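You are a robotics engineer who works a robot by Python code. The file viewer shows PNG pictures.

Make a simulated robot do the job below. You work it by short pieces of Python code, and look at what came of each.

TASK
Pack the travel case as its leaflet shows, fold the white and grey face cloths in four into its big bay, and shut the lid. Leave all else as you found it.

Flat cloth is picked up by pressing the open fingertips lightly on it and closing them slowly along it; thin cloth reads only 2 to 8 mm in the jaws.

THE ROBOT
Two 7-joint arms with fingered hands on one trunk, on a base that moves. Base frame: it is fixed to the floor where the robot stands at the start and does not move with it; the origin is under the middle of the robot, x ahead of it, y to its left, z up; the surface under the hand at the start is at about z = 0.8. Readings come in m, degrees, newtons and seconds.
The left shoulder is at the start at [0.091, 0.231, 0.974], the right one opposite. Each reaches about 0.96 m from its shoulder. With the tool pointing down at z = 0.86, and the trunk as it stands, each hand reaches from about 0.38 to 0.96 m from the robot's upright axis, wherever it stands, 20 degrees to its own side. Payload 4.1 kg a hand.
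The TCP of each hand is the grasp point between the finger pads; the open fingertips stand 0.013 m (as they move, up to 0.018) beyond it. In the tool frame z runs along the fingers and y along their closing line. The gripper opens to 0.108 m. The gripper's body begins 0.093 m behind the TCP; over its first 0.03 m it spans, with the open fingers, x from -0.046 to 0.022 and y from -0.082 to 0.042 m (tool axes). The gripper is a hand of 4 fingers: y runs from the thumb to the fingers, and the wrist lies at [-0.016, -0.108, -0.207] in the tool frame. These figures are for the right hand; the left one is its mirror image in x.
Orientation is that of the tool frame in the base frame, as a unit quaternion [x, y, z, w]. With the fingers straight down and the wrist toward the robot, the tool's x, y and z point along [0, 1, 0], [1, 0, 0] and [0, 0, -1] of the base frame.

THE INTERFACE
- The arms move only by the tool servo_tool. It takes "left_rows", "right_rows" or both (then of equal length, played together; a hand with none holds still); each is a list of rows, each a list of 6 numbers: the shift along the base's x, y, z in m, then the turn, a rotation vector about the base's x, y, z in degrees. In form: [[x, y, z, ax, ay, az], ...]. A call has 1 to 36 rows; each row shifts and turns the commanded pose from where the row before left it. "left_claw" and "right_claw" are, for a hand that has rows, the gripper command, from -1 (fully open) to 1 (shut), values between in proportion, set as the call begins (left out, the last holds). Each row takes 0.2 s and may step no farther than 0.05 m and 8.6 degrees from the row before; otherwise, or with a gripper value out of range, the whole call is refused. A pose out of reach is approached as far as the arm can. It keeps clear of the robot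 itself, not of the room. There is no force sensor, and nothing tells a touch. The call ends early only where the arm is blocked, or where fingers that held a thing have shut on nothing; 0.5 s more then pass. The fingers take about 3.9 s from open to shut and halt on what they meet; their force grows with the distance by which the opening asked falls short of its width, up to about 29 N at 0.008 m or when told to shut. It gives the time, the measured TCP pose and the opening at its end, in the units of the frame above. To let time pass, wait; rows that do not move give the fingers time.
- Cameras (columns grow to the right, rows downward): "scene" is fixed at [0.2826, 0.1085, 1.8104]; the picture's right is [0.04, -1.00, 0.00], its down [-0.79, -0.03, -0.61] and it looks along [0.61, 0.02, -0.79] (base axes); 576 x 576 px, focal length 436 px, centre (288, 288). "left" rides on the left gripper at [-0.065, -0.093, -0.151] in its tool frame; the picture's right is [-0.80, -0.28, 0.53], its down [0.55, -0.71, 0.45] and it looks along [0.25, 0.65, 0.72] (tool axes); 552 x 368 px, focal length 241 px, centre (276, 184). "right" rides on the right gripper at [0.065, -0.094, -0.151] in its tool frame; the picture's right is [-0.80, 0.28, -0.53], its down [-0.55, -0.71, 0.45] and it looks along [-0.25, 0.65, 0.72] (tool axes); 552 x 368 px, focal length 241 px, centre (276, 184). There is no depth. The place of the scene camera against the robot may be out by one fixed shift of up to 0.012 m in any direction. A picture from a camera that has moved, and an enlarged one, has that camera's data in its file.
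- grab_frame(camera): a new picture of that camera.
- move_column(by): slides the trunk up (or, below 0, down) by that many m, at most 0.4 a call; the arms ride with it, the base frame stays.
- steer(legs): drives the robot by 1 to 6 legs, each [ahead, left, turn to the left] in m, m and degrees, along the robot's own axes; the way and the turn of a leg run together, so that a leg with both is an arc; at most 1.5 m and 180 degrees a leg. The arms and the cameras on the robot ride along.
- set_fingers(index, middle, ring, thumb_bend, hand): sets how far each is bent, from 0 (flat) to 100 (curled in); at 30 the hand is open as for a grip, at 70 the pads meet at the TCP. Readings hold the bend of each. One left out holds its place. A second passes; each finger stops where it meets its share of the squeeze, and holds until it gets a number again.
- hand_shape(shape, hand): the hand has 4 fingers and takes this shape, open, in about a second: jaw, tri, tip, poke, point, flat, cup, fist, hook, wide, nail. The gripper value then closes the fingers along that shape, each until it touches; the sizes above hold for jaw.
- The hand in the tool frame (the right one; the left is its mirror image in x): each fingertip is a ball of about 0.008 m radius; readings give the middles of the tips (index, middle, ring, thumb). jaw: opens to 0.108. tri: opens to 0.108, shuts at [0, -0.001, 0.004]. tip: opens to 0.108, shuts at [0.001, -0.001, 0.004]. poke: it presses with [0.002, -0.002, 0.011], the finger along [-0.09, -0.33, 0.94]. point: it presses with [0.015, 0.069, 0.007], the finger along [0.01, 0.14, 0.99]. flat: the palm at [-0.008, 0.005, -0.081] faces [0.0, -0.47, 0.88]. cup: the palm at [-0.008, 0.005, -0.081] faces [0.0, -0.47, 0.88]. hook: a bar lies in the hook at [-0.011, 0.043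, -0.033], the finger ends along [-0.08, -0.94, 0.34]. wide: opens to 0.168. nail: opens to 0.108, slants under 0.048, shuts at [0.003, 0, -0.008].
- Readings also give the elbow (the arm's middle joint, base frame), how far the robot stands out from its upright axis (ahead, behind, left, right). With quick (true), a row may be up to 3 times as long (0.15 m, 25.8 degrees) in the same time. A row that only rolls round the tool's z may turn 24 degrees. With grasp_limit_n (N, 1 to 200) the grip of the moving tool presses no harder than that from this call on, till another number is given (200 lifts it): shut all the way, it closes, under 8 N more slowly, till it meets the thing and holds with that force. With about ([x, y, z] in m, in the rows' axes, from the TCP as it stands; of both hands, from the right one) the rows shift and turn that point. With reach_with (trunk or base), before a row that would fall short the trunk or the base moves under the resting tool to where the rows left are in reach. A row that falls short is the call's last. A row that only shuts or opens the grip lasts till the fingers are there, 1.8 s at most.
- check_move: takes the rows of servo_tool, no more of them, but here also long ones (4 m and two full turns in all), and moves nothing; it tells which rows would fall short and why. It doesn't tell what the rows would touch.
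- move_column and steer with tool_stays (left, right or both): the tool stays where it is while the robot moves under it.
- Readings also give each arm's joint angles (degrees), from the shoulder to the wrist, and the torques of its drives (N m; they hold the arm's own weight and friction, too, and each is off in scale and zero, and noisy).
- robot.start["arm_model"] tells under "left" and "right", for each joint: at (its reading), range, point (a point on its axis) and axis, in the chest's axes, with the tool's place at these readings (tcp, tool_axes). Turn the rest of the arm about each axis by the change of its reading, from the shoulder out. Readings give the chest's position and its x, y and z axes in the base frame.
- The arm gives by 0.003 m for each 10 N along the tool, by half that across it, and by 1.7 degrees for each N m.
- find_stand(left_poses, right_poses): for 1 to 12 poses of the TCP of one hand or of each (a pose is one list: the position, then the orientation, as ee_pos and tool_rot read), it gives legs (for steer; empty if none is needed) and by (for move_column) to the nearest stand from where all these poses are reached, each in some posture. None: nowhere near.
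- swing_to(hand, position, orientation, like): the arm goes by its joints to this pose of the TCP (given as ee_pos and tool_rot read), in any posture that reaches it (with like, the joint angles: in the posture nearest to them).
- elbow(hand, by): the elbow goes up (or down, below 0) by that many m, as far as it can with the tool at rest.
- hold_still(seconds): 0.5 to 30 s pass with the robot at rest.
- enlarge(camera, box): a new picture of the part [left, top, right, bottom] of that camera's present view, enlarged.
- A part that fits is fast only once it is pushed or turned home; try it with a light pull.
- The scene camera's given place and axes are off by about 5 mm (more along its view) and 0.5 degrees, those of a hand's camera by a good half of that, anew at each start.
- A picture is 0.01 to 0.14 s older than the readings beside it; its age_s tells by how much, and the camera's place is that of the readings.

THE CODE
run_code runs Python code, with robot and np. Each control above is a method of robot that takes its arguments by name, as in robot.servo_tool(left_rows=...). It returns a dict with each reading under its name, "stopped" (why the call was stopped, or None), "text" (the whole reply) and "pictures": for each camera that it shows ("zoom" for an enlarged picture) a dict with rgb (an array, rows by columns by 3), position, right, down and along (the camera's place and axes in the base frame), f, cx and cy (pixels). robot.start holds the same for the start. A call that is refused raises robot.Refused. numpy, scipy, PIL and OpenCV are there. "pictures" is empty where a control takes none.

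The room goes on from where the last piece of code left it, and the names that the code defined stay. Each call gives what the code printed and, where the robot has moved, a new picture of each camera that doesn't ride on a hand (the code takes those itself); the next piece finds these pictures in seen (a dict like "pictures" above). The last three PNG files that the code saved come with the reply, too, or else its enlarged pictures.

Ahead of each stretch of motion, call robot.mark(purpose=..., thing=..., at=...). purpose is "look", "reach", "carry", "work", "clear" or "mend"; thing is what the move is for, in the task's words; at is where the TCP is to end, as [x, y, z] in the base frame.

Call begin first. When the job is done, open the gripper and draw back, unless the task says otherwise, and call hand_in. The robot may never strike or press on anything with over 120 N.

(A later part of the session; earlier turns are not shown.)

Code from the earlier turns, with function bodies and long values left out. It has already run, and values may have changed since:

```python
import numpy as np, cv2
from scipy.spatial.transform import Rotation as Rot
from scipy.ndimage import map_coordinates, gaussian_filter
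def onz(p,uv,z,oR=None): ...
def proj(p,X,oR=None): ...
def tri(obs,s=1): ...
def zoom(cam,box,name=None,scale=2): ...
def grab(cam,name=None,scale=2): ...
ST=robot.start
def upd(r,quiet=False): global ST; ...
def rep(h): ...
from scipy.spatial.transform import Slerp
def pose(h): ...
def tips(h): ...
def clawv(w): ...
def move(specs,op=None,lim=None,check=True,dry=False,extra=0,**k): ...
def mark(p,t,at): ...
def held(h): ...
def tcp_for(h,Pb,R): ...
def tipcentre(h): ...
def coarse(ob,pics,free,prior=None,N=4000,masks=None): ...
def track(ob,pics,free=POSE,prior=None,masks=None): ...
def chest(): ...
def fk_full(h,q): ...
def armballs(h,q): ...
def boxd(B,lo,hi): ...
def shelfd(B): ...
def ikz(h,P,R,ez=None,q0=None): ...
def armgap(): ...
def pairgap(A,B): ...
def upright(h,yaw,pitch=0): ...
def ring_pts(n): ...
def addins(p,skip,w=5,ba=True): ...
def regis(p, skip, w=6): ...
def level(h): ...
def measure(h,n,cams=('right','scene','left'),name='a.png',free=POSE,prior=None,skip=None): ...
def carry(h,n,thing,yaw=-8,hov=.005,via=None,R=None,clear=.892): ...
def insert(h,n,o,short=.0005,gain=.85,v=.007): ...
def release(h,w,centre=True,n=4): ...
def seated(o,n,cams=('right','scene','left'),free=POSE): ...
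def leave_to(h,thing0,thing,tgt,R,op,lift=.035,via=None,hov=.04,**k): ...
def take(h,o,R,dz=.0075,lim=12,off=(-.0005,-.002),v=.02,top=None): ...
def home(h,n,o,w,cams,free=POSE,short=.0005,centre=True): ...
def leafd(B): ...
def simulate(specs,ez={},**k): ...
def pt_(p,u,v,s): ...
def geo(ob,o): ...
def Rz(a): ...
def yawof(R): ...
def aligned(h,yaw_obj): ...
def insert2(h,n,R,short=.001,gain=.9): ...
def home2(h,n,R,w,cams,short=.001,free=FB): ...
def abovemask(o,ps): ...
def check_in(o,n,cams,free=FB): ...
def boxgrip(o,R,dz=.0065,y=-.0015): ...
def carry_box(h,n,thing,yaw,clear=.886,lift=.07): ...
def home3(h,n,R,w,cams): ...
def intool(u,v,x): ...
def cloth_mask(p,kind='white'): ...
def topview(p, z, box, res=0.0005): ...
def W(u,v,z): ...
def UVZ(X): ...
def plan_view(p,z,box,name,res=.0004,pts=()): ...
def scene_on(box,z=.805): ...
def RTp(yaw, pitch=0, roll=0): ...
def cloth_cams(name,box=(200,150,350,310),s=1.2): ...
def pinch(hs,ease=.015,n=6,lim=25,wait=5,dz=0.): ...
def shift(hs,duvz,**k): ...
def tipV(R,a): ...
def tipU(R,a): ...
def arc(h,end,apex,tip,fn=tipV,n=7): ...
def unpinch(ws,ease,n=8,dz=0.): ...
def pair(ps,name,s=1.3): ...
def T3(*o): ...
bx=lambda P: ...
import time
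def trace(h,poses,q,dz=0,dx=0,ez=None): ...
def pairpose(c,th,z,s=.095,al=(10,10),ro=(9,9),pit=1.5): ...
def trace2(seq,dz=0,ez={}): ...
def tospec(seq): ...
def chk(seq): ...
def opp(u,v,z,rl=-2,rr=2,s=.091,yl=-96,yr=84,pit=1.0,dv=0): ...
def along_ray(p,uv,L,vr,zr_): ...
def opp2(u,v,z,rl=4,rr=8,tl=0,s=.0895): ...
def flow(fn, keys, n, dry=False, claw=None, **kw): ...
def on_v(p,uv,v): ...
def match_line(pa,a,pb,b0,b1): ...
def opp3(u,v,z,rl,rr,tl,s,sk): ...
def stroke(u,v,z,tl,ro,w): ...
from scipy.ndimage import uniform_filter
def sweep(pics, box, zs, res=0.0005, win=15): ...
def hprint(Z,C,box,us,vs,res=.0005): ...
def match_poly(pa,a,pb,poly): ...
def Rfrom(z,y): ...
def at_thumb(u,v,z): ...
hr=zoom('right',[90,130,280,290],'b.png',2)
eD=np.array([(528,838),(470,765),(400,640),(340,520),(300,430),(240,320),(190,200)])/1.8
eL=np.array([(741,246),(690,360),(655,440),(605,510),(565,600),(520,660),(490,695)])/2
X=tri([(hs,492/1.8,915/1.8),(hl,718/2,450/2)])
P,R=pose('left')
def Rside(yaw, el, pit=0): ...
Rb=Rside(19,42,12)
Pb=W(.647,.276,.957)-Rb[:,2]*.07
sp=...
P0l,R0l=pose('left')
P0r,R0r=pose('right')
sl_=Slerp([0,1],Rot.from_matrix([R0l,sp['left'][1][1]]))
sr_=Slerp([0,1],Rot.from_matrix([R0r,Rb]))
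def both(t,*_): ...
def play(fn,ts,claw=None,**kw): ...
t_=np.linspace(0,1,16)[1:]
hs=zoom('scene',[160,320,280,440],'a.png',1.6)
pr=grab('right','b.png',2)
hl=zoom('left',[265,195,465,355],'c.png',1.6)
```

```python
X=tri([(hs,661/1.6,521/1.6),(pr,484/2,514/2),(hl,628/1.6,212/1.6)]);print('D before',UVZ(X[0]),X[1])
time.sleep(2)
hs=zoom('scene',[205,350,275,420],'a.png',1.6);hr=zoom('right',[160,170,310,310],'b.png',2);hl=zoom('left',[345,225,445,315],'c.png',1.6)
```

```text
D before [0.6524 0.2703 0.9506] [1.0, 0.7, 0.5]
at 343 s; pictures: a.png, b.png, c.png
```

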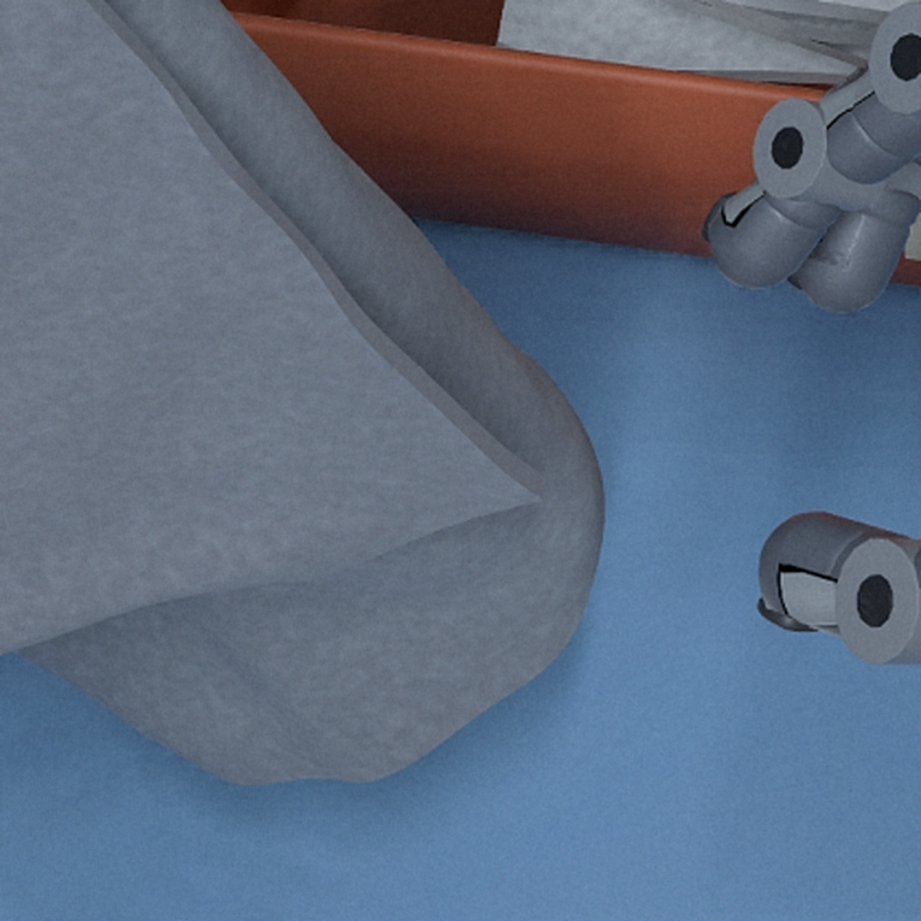

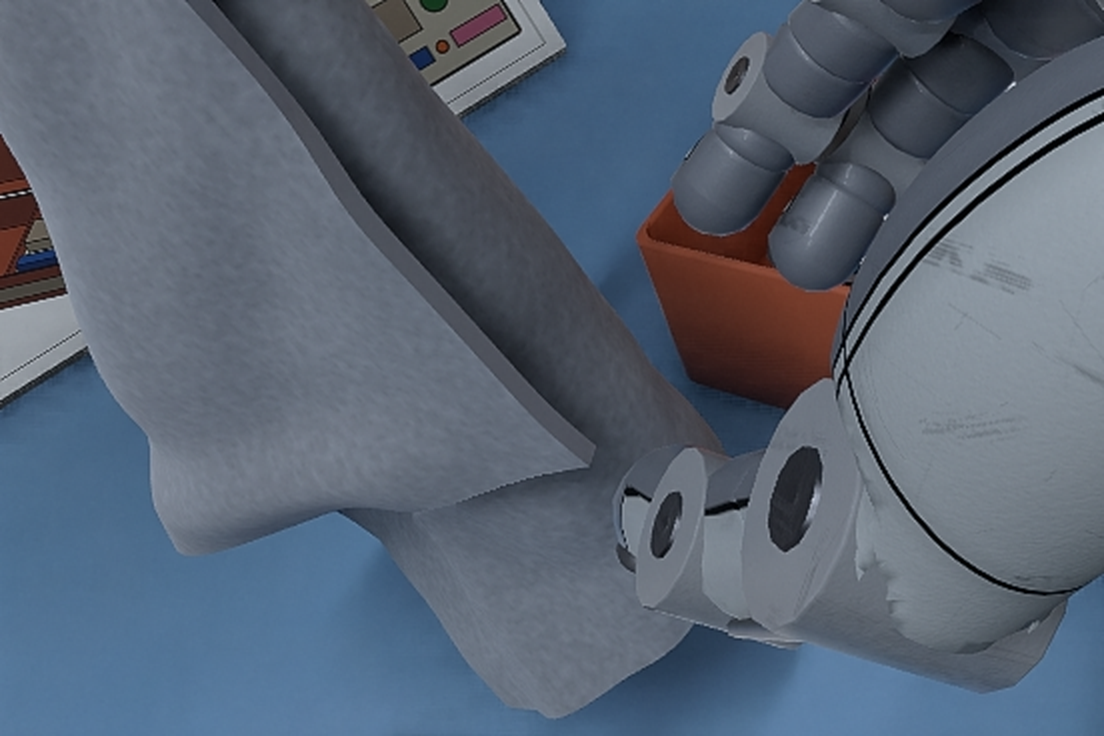

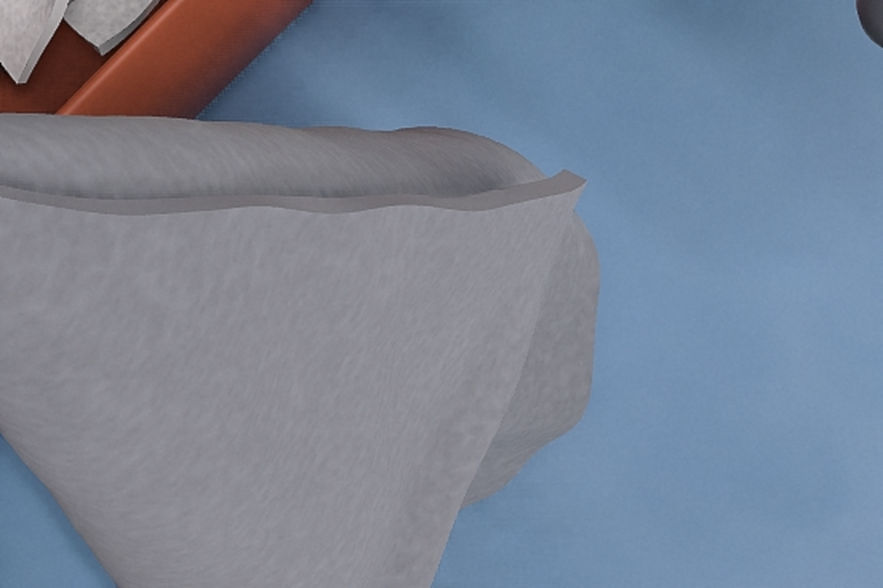

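```python
X=tri([(hs,540/1.6,499/1.6),(hr,590/2,466/2),(hl,587/1.6,181/1.6)]);print('D front',UVZ(X[0]),X[1])
def sideview(p,u,vs,zs):
    Vg,Zg=np.meshgrid(vs,zs);X=W(1,0,0)*u+Vg[...,None]*W(0,1,0)+Zg[...,None]*np.array([0,0,1.]);uv=proj(p,X.reshape(-1,3)).reshape(*Vg.shape,2)
    return cv2.remap(p['rgb'].astype(np.float32).mean(2),(uv[...,0]-.5).astype(np.float32),(uv[...,1]-.5).astype(np.float32),cv2.INTER_LINEAR)
vs=np.arange(.36,.25,-.0005);zs_=np.arange(1.04,.89,-.0005);us=np.arange(.62,.72,.0005);S=[]
for u in us:
    a,b=[(lambda g:gaussian_filter(g,1)-gaussian_filter(g,5))(sideview(p,u,vs,zs_)) for p in(hs,hr)]
    S.append(uniform_filter(a*b,17)/np.sqrt(uniform_filter(a*a,17)*uniform_filter(b*b,17)+1e-6))
S=np.array(S);Um=us[S.argmax(0)];Cm=S.max(0)
print('   v   ',' '.join('%6.3f'%v for v in vs[20::16]))
for i in range(20,len(zs_),20): print('z %.3f'%zs_[i],' '.join(('%6.3f'%Um[i,j] if Cm[i,j]>.55 else '  --  ') for j in range(20,len(vs),16)))
eD=np.array([(540,499),(455,430),(365,340),(310,265),(215,160),(110,22)])/1.6
for a_ in[(520,415),(440,320),(360,232),(280,110)]: print('edge up',match_poly(hr,np.array(a_)/2,hs,eD))
eD=np.array([(540,499),(450,522),(350,568),(280,582),(170,598),(0,655)])/1.6
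for a_ in[(530,478),(470,497),(415,511)]: print('edge low',match_poly(hr,np.array(a_)/2,hs,eD))
```

```text
D front [0.6514 0.2696 0.9505] [0.1, 0.2, 0.2]
   v     0.350  0.342  0.334  0.326  0.318  0.310  0.302  0.294  0.286  0.278  0.270  0.262  0.254
z 1.030  0.690  0.691  0.693  0.694  0.693  0.696  0.697  0.697  0.698  0.700  0.701  0.702  0.703
z 1.020  0.692  0.693  0.694  0.695  0.640  0.697  0.698  0.699  0.641  0.701  0.702  0.703  0.704
z 1.010  0.694  0.695  0.621  0.639  0.641  0.642  0.653  0.645  0.650  0.641  0.705  0.706  0.652
z 1.000   --     --    0.672   --    0.670  0.643  0.643  0.645  0.651  0.649   --     --    0.640
z 0.990  0.625  0.656  0.665   --    0.641  0.642  0.643  0.645  0.647  0.651  0.642   --    0.641
z 0.980  0.663  0.713   --    0.638  0.639  0.641  0.642  0.644  0.645  0.652  0.677  0.681  0.718
z 0.970   --     --    0.709  0.638  0.639  0.640  0.642  0.644  0.645  0.648  0.652   --     --  
z 0.960   --    0.717  0.713  0.636  0.639  0.638  0.641  0.643  0.658  0.647  0.649   --     --  
z 0.950   --    0.717  0.677  0.632  0.634  0.635  0.639  0.642  0.646  0.648  0.650  0.643  0.646
z 0.940  0.632  0.626  0.628  0.632  0.633   --    0.626  0.642  0.644  0.648   --    0.645  0.665
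z 0.930   --    0.626   --    0.719  0.637   --    0.677   --     --    0.621  0.655  0.645  0.656
z 0.920  0.621  0.692   --     --     --     --     --     --    0.650  0.634   --     --     --  
z 0.910   --     --    0.707   --    0.632  0.714  0.699  0.623  0.698   --     --     --    0.666
z 0.900   --    0.623   --     --    0.646  0.716  0.714  0.651  0.652  0.670   --    0.663   --  
z 0.890  0.644  0.659  0.636  0.709  0.645  0.717  0.647  0.684  0.651  0.654  0.705  0.665  0.714
edge up (array([0.6437, 0.2706, 0.9742]), [0.0, 0.0])
edge up (array([0.6462, 0.2832, 0.9912]), [0.0, 0.0])
edge up (array([0.6447, 0.29  , 1.0115]), [0.0, 0.0])
edge up (array([0.6482, 0.2999, 1.0324]), [0.0, 0.0])
edge low (array([0.6479, 0.2833, 0.9455]), [0.0, 0.0])
edge low (array([0.6416, 0.2949, 0.9423]), [0.0, 0.0])
edge low (array([0.6384, 0.3106, 0.9345]), [0.0, 0.0])
at 343 s; pictures: none, as the robot has not moved
```

```python
Rb=Rside(15,42,12);nb_=W(np.cos(np.radians(15)),np.sin(np.radians(15)),0);ab_=Rside(15,42,0)[:,2]
G=W(.645,.297,.965);fm=np.array([0,.025,.004])
Pf=G+nb_*.0165-Rb@fm
move({'right':[(Pf-ab_*.052,Rb),(Pf-ab_*.025,Rb),(Pf,Rb)]},v=.012)
print([UVZ(x).round(4) for x in tips('right')])
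hs=zoom('scene',[195,345,285,425],'a.png',1.6);hr=zoom('right',[160,150,340,310],'b.png',2);hl=zoom('left',[325,195,465,335],'c.png',1.6)
```

```text
right t 345.8 [0.6633 0.2278 0.9641] rv [48.4 -7.6  4.1] w 0.0347 tri bend [58.0, 57.0, 95.0, 57.0] q [62.4, 16.1, -66.5, 118.3, 10.9, -75.0, 118.6] el [0.558, -0.252, 0.941]
   err mm [-0.1 -0.7 -0. ]
[array([0.6588, 0.3066, 0.9721]), array([0.663 , 0.2953, 0.9582]), array([0.6324, 0.2319, 0.9815]), array([0.6124, 0.2926, 0.9577])]
at 347 s; pictures: scene, a.png, b.png, c.png
```

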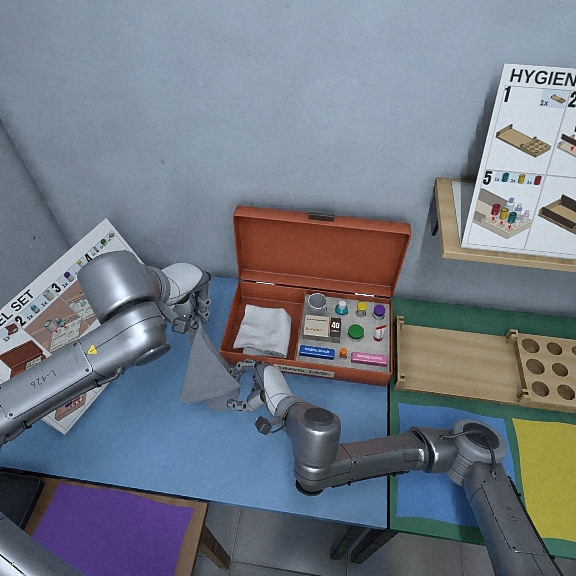

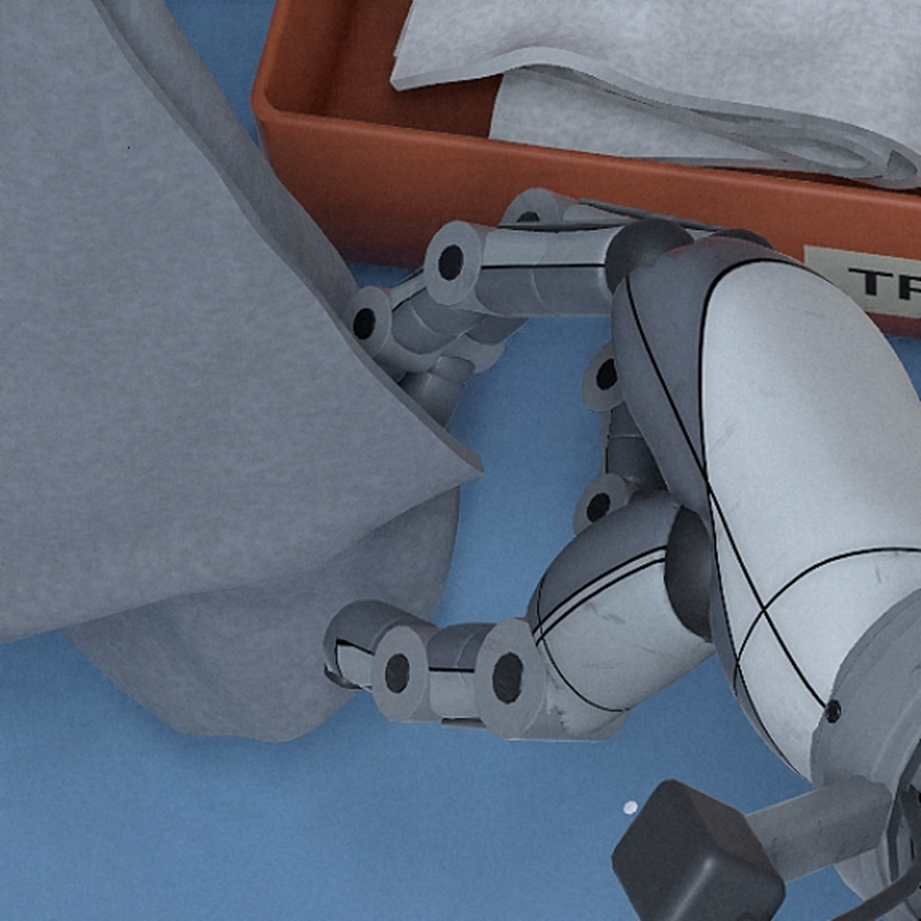

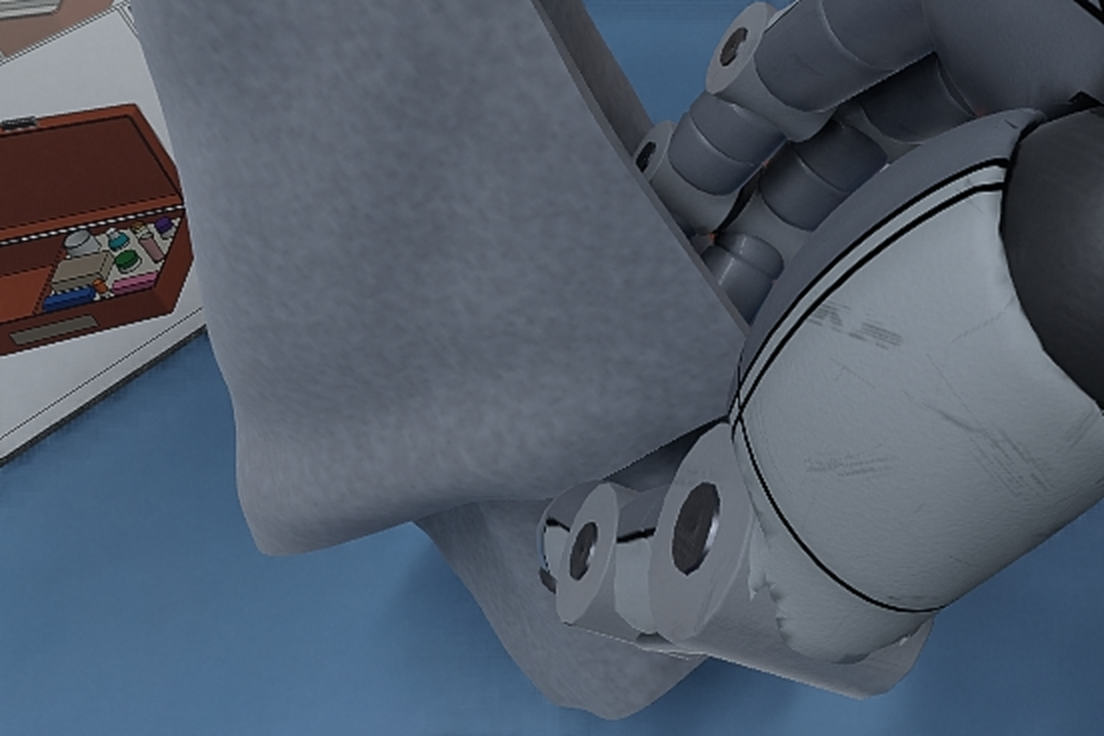

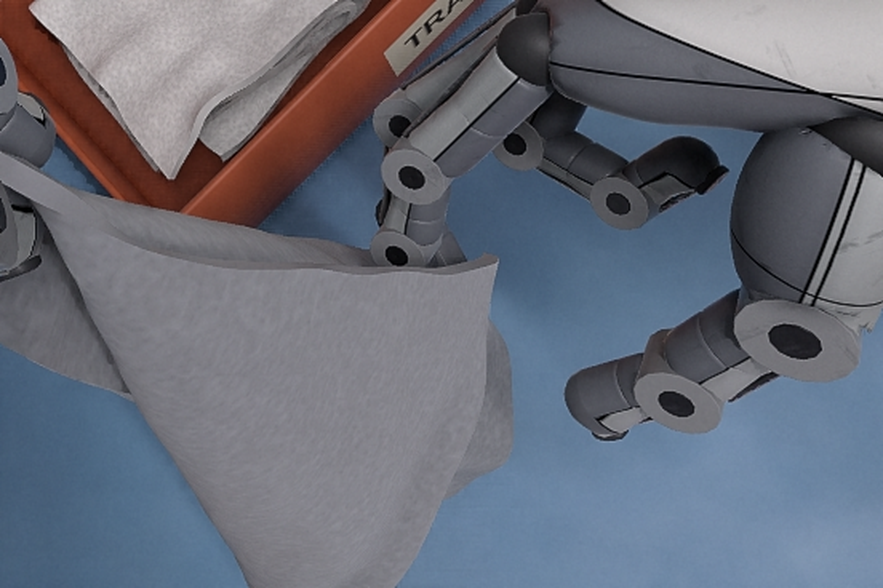

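```python
hs=zoom('scene',[195,345,285,425],'a.png',1.6);hl=zoom('left',[325,195,465,335],'c.png',1.6);hr=zoom('right',[160,150,340,310],'b.png',2)
X=tri([(hs,483/1.6,470/1.6),(hl,497/1.6,261/1.6)]);print('D',UVZ(X[0]),X[1])
```

```text
D [0.657  0.2802 0.9439] [0.9, 0.9]
at 347 s; pictures: a.png, c.png, b.png
```

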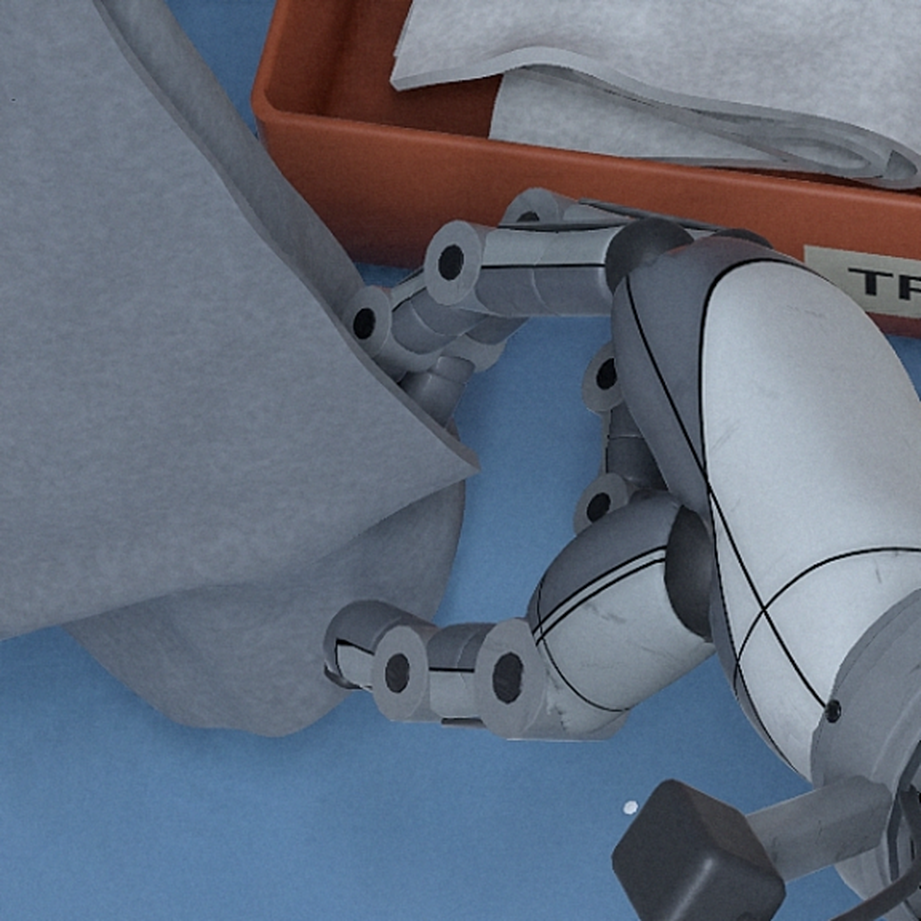

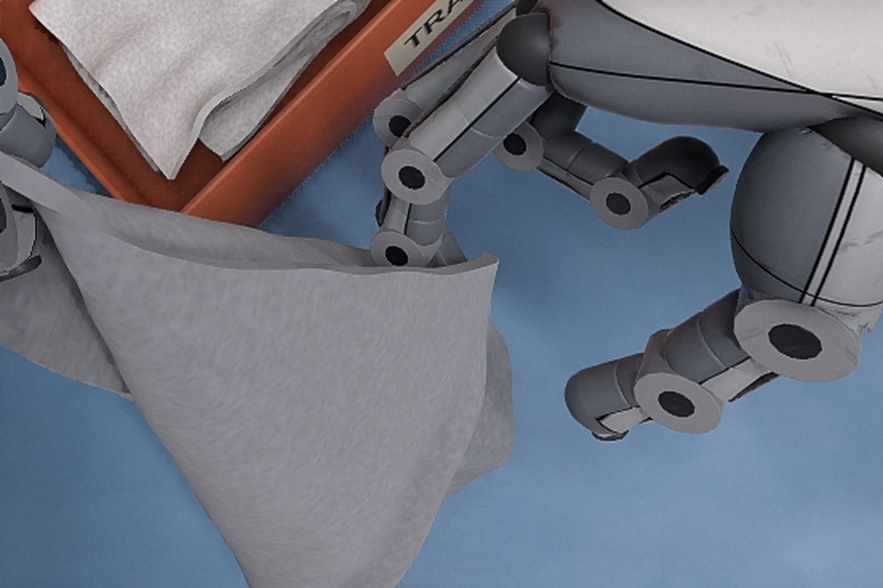

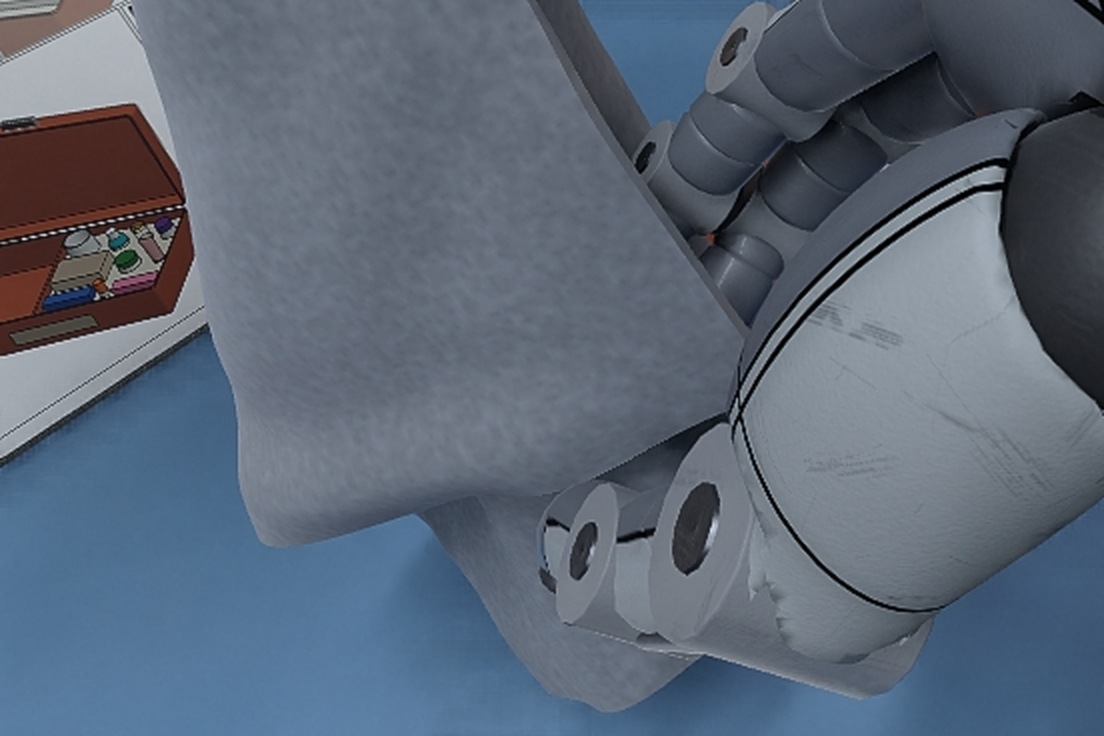

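```python
y_=pose('right')[1][:,1];d_=y_*.018+W(0,.005,-.005)
rows=[[float(x) for x in np.r_[d_/6,0,0,0]]]*6+[[0]*6]*4
r=robot.servo_tool(right_rows=rows,right_claw=1,grasp_limit_n=9);upd(r);print(r['stopped']);rep('right');print(ST['right_fingertips'],ST['left_fingertips'])
hs=zoom('scene',[195,345,285,425],'a.png',1.6);hr=zoom('right',[160,150,340,310],'b.png',2);hl=zoom('left',[325,195,465,335],'c.png',1.6)
```

```text
None
right t 349.7 [0.6816 0.2336 0.9614] rv [48.4 -7.6  4.1] w 0.0 tri bend [70.0, 70.0, 97.0, 70.0] q [62.7, 15.7, -65.8, 114.8, 11.6, -72.2, 117.5] el [0.559, -0.249, 0.942]
[[0.0096, 0.002, 0.0036], [-0.009, 0.0034, 0.0048], [-0.0268, -0.0067, -0.064], [0.0001, -0.0118, 0.0039]] [[-0.0102, 0.0011, 0.0036], [0.0098, 0.002, 0.0052], [0.0271, -0.0052, -0.0711], [0.0002, -0.0121, 0.0053]]
at 351 s; pictures: scene, a.png, b.png, c.png
```

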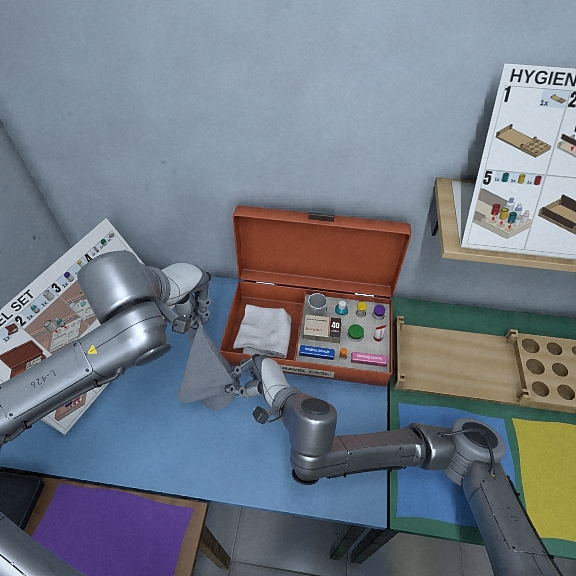

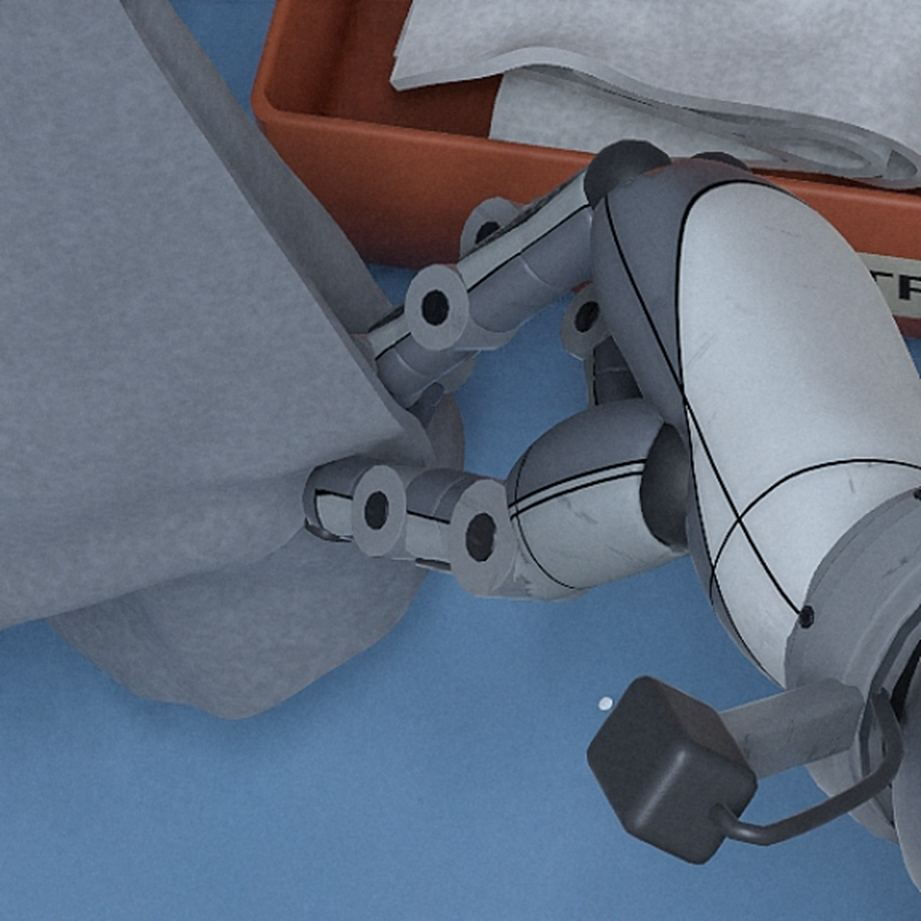

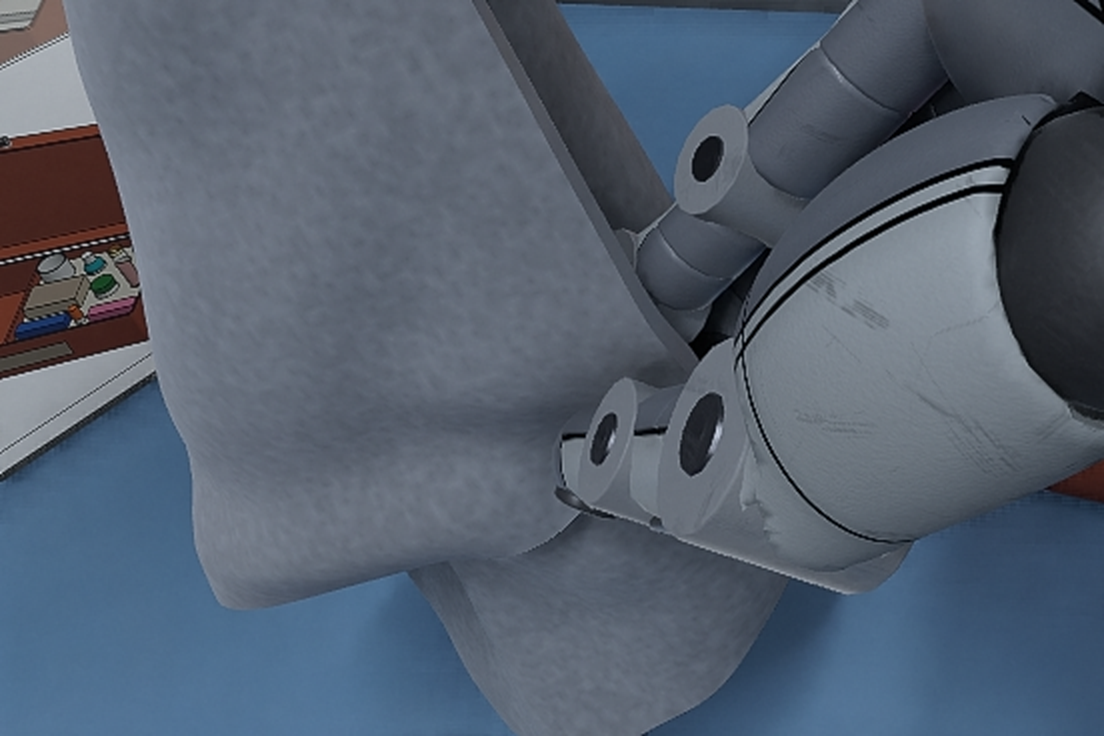

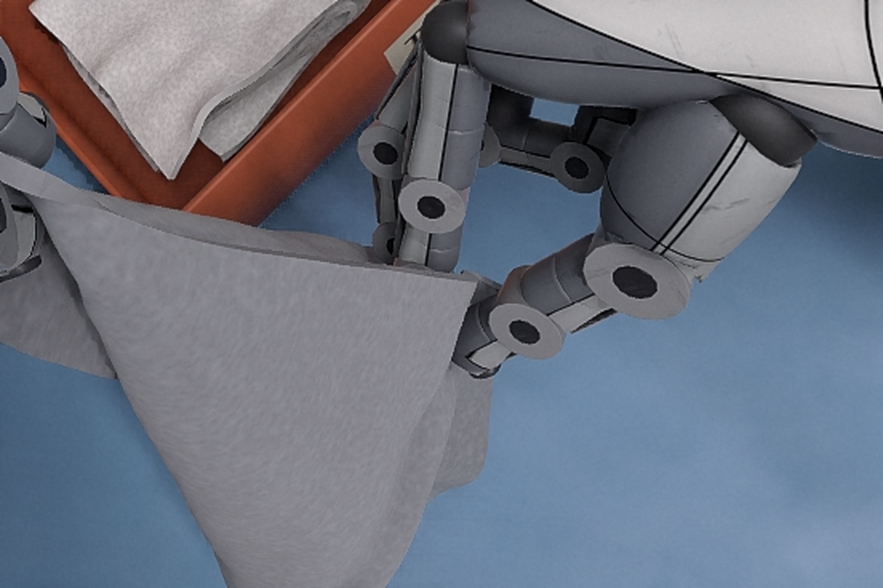

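```python
PCg={'left':np.array([0,-.005,.005]),'right':np.array([0,-.0045,.004])}
def pin(h): P,R=pose(h);return P+R@PCg[h]
pL,pR=pin('left'),pin('right');print(UVZ(pL),UVZ(pR),np.linalg.norm(pL-pR))
c0=(pL+pR)/2;d0=(pL-pR);L0=np.linalg.norm(d0);d0/=L0;c1=W(.56,.36,1.095);d1=W(0,1,0)
RL1=RTp(-26,0,0);RR1=RTp(14,0,0)
sl_=Slerp([0,1],Rot.from_matrix([pose('left')[1],RL1]));sr_=Slerp([0,1],Rot.from_matrix([pose('right')[1],RR1]))
om=np.arccos(d0@d1)
def spread(t):
    d=(np.sin((1-t)*om)*d0+np.sin(t*om)*d1)/np.sin(om);c=c0+(c1-c0)*t+np.array([0,0,.025*np.sin(np.pi*t)]);L=L0+(.207-L0)*t
    Rl,Rr=sl_(t).as_matrix(),sr_(t).as_matrix()
    return {'left':(c+d*L/2-Rl@PCg['left'],Rl),'right':(c-d*L/2-Rr@PCg['right'],Rr)}
res=trace2([spread(t) for t in(.25,.5,.75,1)])
```

```text
[0.6744 0.3505 1.1523] [0.6495 0.3051 0.9581] 0.20094354900134934
0 L [ 88.  91. -52. 119. 102. -76.  31.] 0.0 R [ 73.  18. -63. 120.  28. -85. 112.] 0.0 gap 0.172 leaf 0.316 shelf 0.251
1 L [ 86.  98. -51. 120. 106. -74.  25.] 0.0 R [ 83.  18. -59. 122.  43. -96. 108.] 0.0 gap 0.163 leaf 0.313 shelf 0.205
2 L [ 82. 106. -52. 124. 109. -68.  20.] 0.0 R [  92.   16.  -56.  119.   57. -104.  103.] 0.0 gap 0.137 leaf 0.29 shelf 0.186
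3 L [ 78. 113. -56. 130. 111. -60.  15.] 0.0 R [ 100.   12.  -55.  112.   67. -111.   98.] 0.0 gap 0.11 leaf 0.273 shelf 0.195
at 351 s; pictures: none, as the robot has not moved
```

```python
mark('work','grey face cloth: spread it',W(.56,.36,1.095))
RL1=RTp(-28,6,0);RR1=RTp(20,8,0)
sl_=Slerp([0,1],Rot.from_matrix([pose('left')[1],RL1]));sr_=Slerp([0,1],Rot.from_matrix([pose('right')[1],RR1]))
t_=np.linspace(0,1,16)[1:];play(spread,t_**3*(10-15*t_+6*t_**2))
hs=zoom('scene',[110,330,310,530],'a.png',1.6);pair([grab('left'),grab('right')],'b.png',1.4)
```

```text
stopped None
left t 355.3 [0.6083 0.401  1.1008] rv [ -1.3  -5.6 -27.6] w 0.0 tri bend [70.0, 71.0, 100.0, 70.0] q [76.0, 117.9, -55.5, 131.6, 112.7, -51.4, 10.7] el [0.179, 0.59, 1.253]
    uvz [0.5637 0.4616 1.1008] [[-0.0102, 0.0011, 0.0036], [0.0098, 0.002, 0.0052], [0.0271, -0.0052, -0.0711], [0.0002, -0.0121, 0.0053]]
right t 355.3 [0.5877 0.1981 1.0998] rv [ 1.9 -7.7 19.7] w 0.0 tri bend [70.0, 70.0, 100.0, 70.0] q [107.8, 20.6, -64.8, 119.8, 65.3, -97.2, 101.0] el [0.577, -0.188, 1.247]
    uvz [0.5641 0.2576 1.0998] [[0.01, 0.003, 0.0052], [-0.009, 0.0034, 0.0048], [-0.0262, -0.0031, -0.0718], [0.0, -0.0111, 0.0039]]
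at 357 s; pictures: scene, a.png, b.png
```

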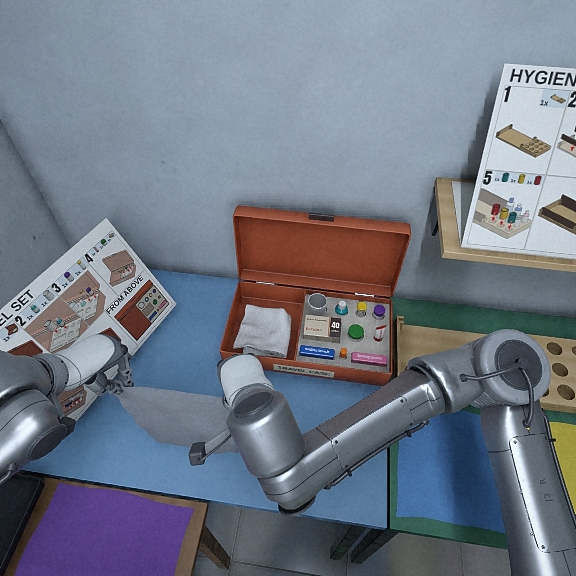

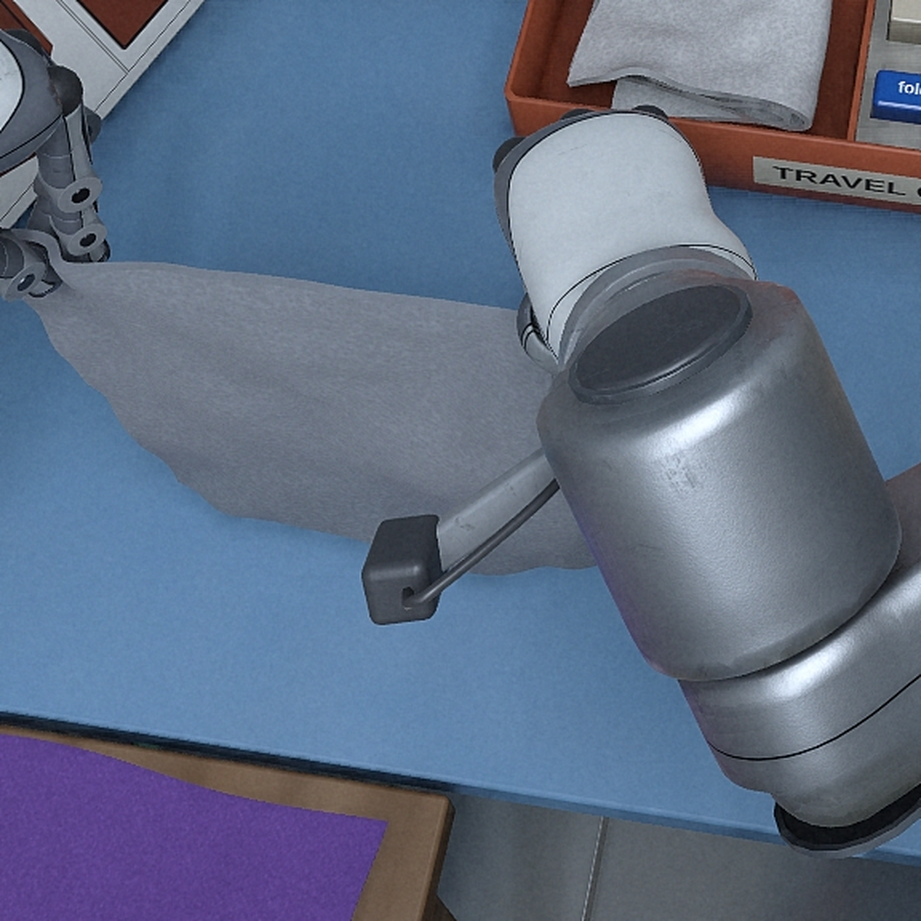

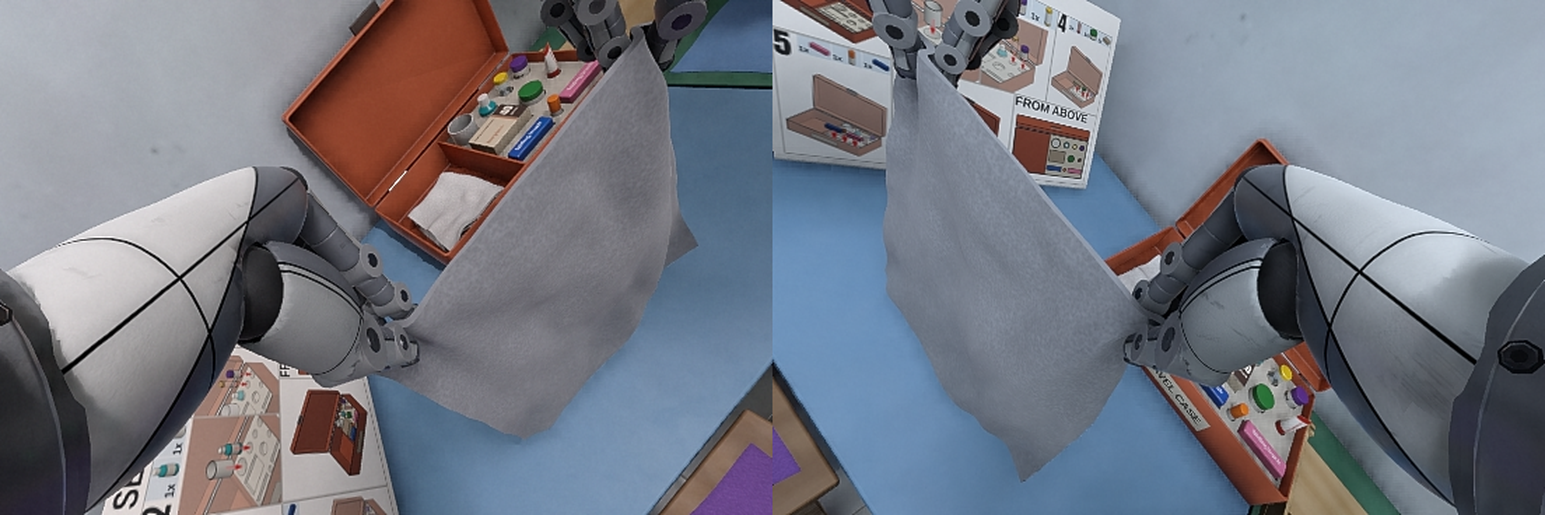

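```python
pl=grab('left');pr=grab('right');pair([pl,pr],'a.png',1.4)
a1=zoom('left',[380,0,520,100]);a2=zoom('right',[40,0,180,100]);pair([a1,a2],'b.png',1.4)
b1=zoom('left',[330,130,552,330]);b2=zoom('right',[40,160,262,360]);pair([b1,b2],'c.png',1.4);print(b1['rgb'].shape,a1['rgb'].shape)
```

```text
(368, 552, 3) (368, 552, 3)
at 357 s; pictures: a.png, b.png, c.png
```

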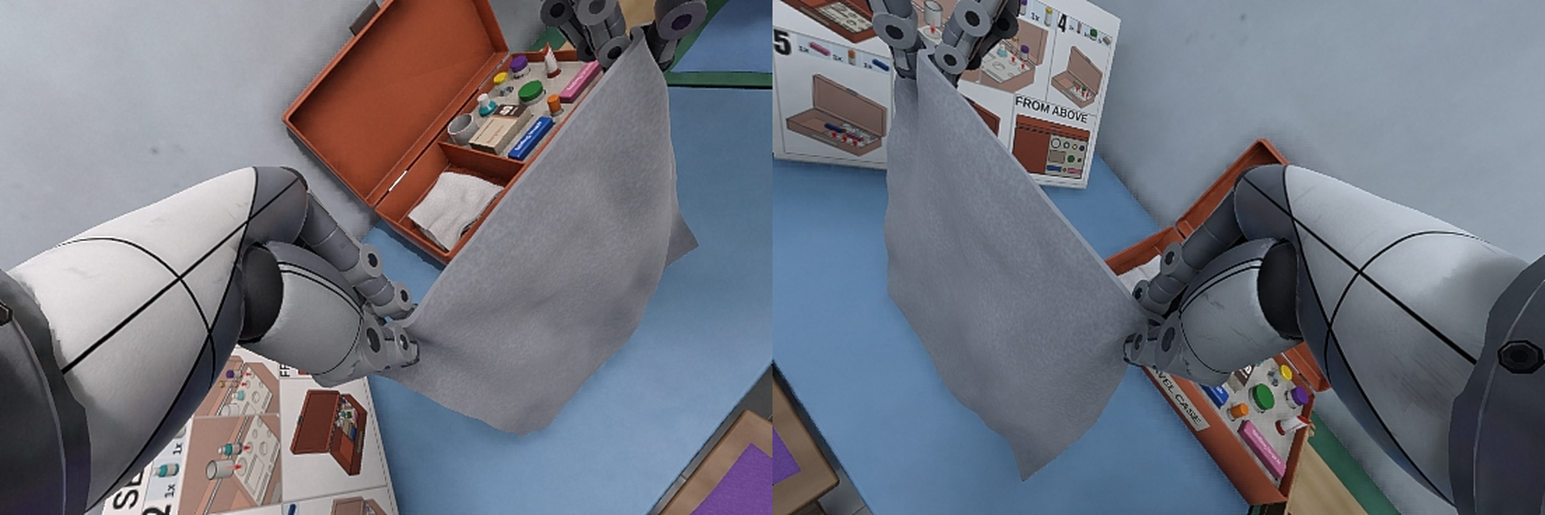

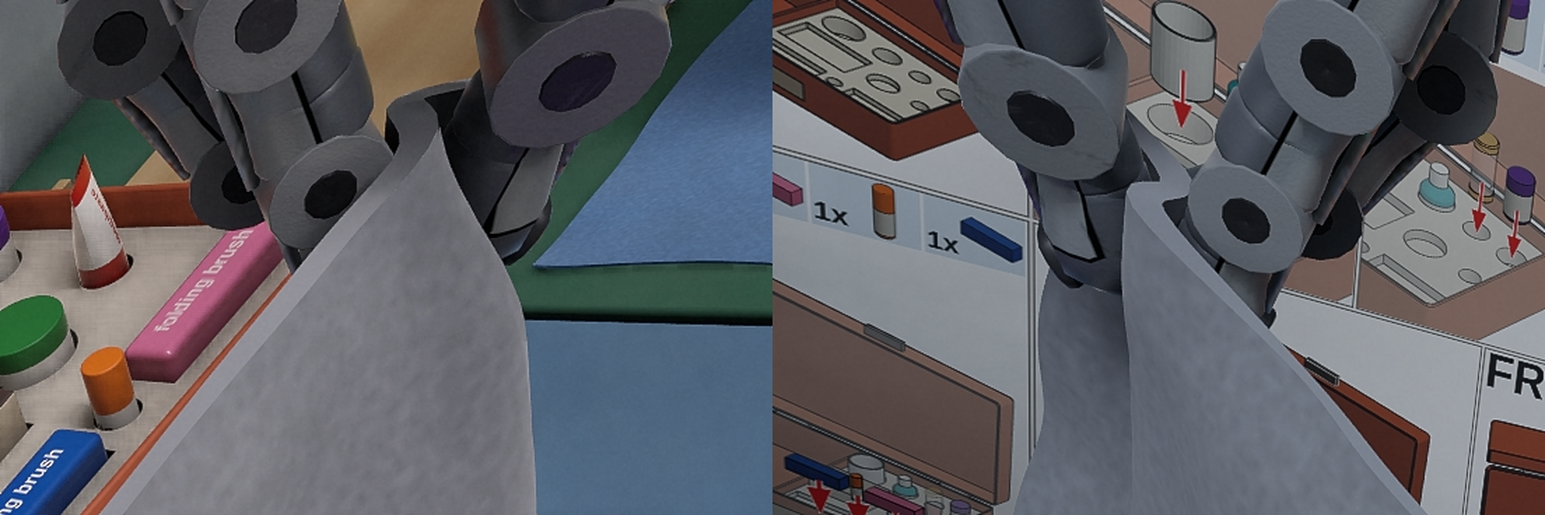

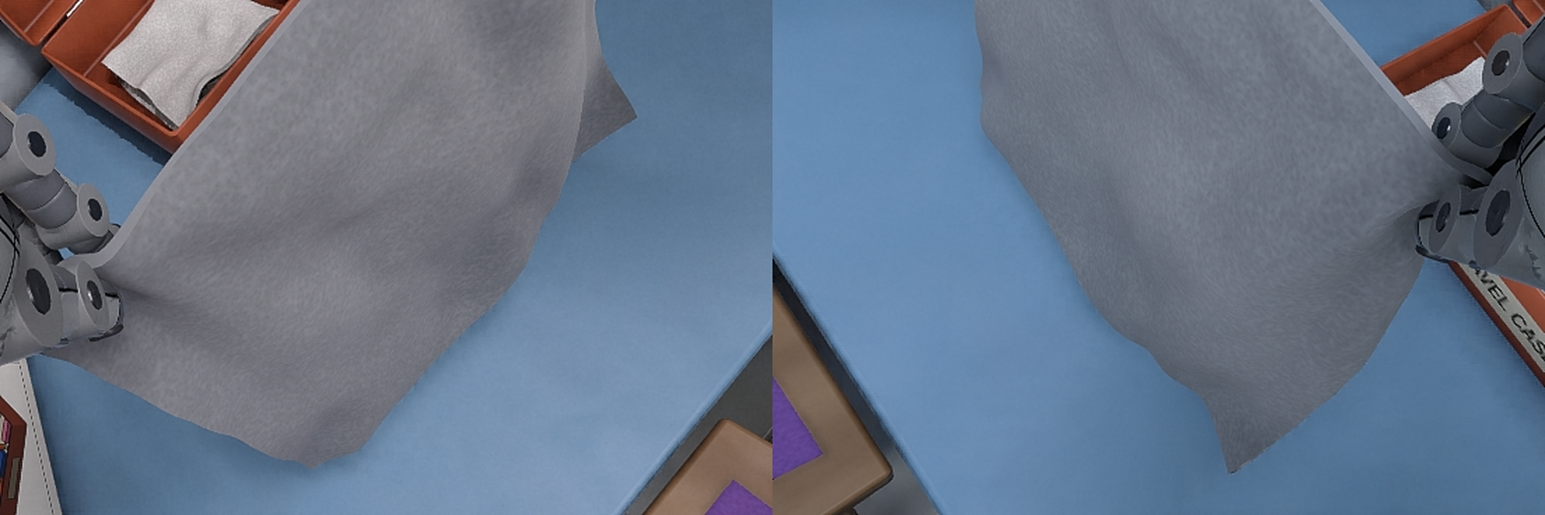

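```python
X=tri([(b1,312/1.4,469/1.4),(b2,(982-773)/1.4,128/1.4)]);print('left low',UVZ(X[0]),X[1]);cl_=UVZ(X[0])
X=tri([(b1,637/1.4,117/1.4),(b2,(1231-773)/1.4,473/1.4)]);print('right low',UVZ(X[0]),X[1]);cr_=UVZ(X[0])
print(np.linalg.norm(cl_-cr_),UVZ(pin('left')),UVZ(pin('right')))
def on_u(p,uv,u):
    return min([UVZ(onz(p,np.array(uv,float),z)) for z in np.arange(.82,1.14,.0005)],key=lambda X:abs(X[0]-u))
eB=np.array([(982,128),(1030,205),(1080,285),(1110,325),(1150,352),(1205,400),(1231,473)],float);eB[:,0]-=773;eB/=1.4
for a_ in[(360,452),(440,355),(500,295),(528,262)]: print('bottom edge',match_poly(b1,np.array(a_)/1.4,b2,eB))
for uv in[(470,80),(400,97),(385,185),(280,300),(100,500)]: print('R tip',on_u(a1,np.array(uv)/1.4,.556))
```

```text
left low [0.5708 0.4833 0.777 ] [5.7, 5.7]
right low [0.5434 0.2193 0.8571] [0.5, 0.5]
0.27716443818847664 [0.5596 0.4632 1.0953] [0.5606 0.256  1.0952]
bottom edge (array([0.6459, 0.4648, 0.455 ]), [0.0, 0.0])
bottom edge (array([0.6139, 0.3468, 0.5807]), [0.0, 0.0])
bottom edge (array([0.5113, 0.3694, 0.9666]), [0.0, 0.0])
bottom edge (array([0.4986, 0.3689, 1.0168]), [0.0, 0.0])
R tip [0.5562 0.2504 1.1105]
R tip [0.5559 0.2655 1.1195]
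R tip [0.5559 0.2701 1.11  ]
R tip [0.5558 0.2932 1.111 ]
R tip [0.556 0.332 1.112]
at 357 s; pictures: none, as the robot has not moved
```

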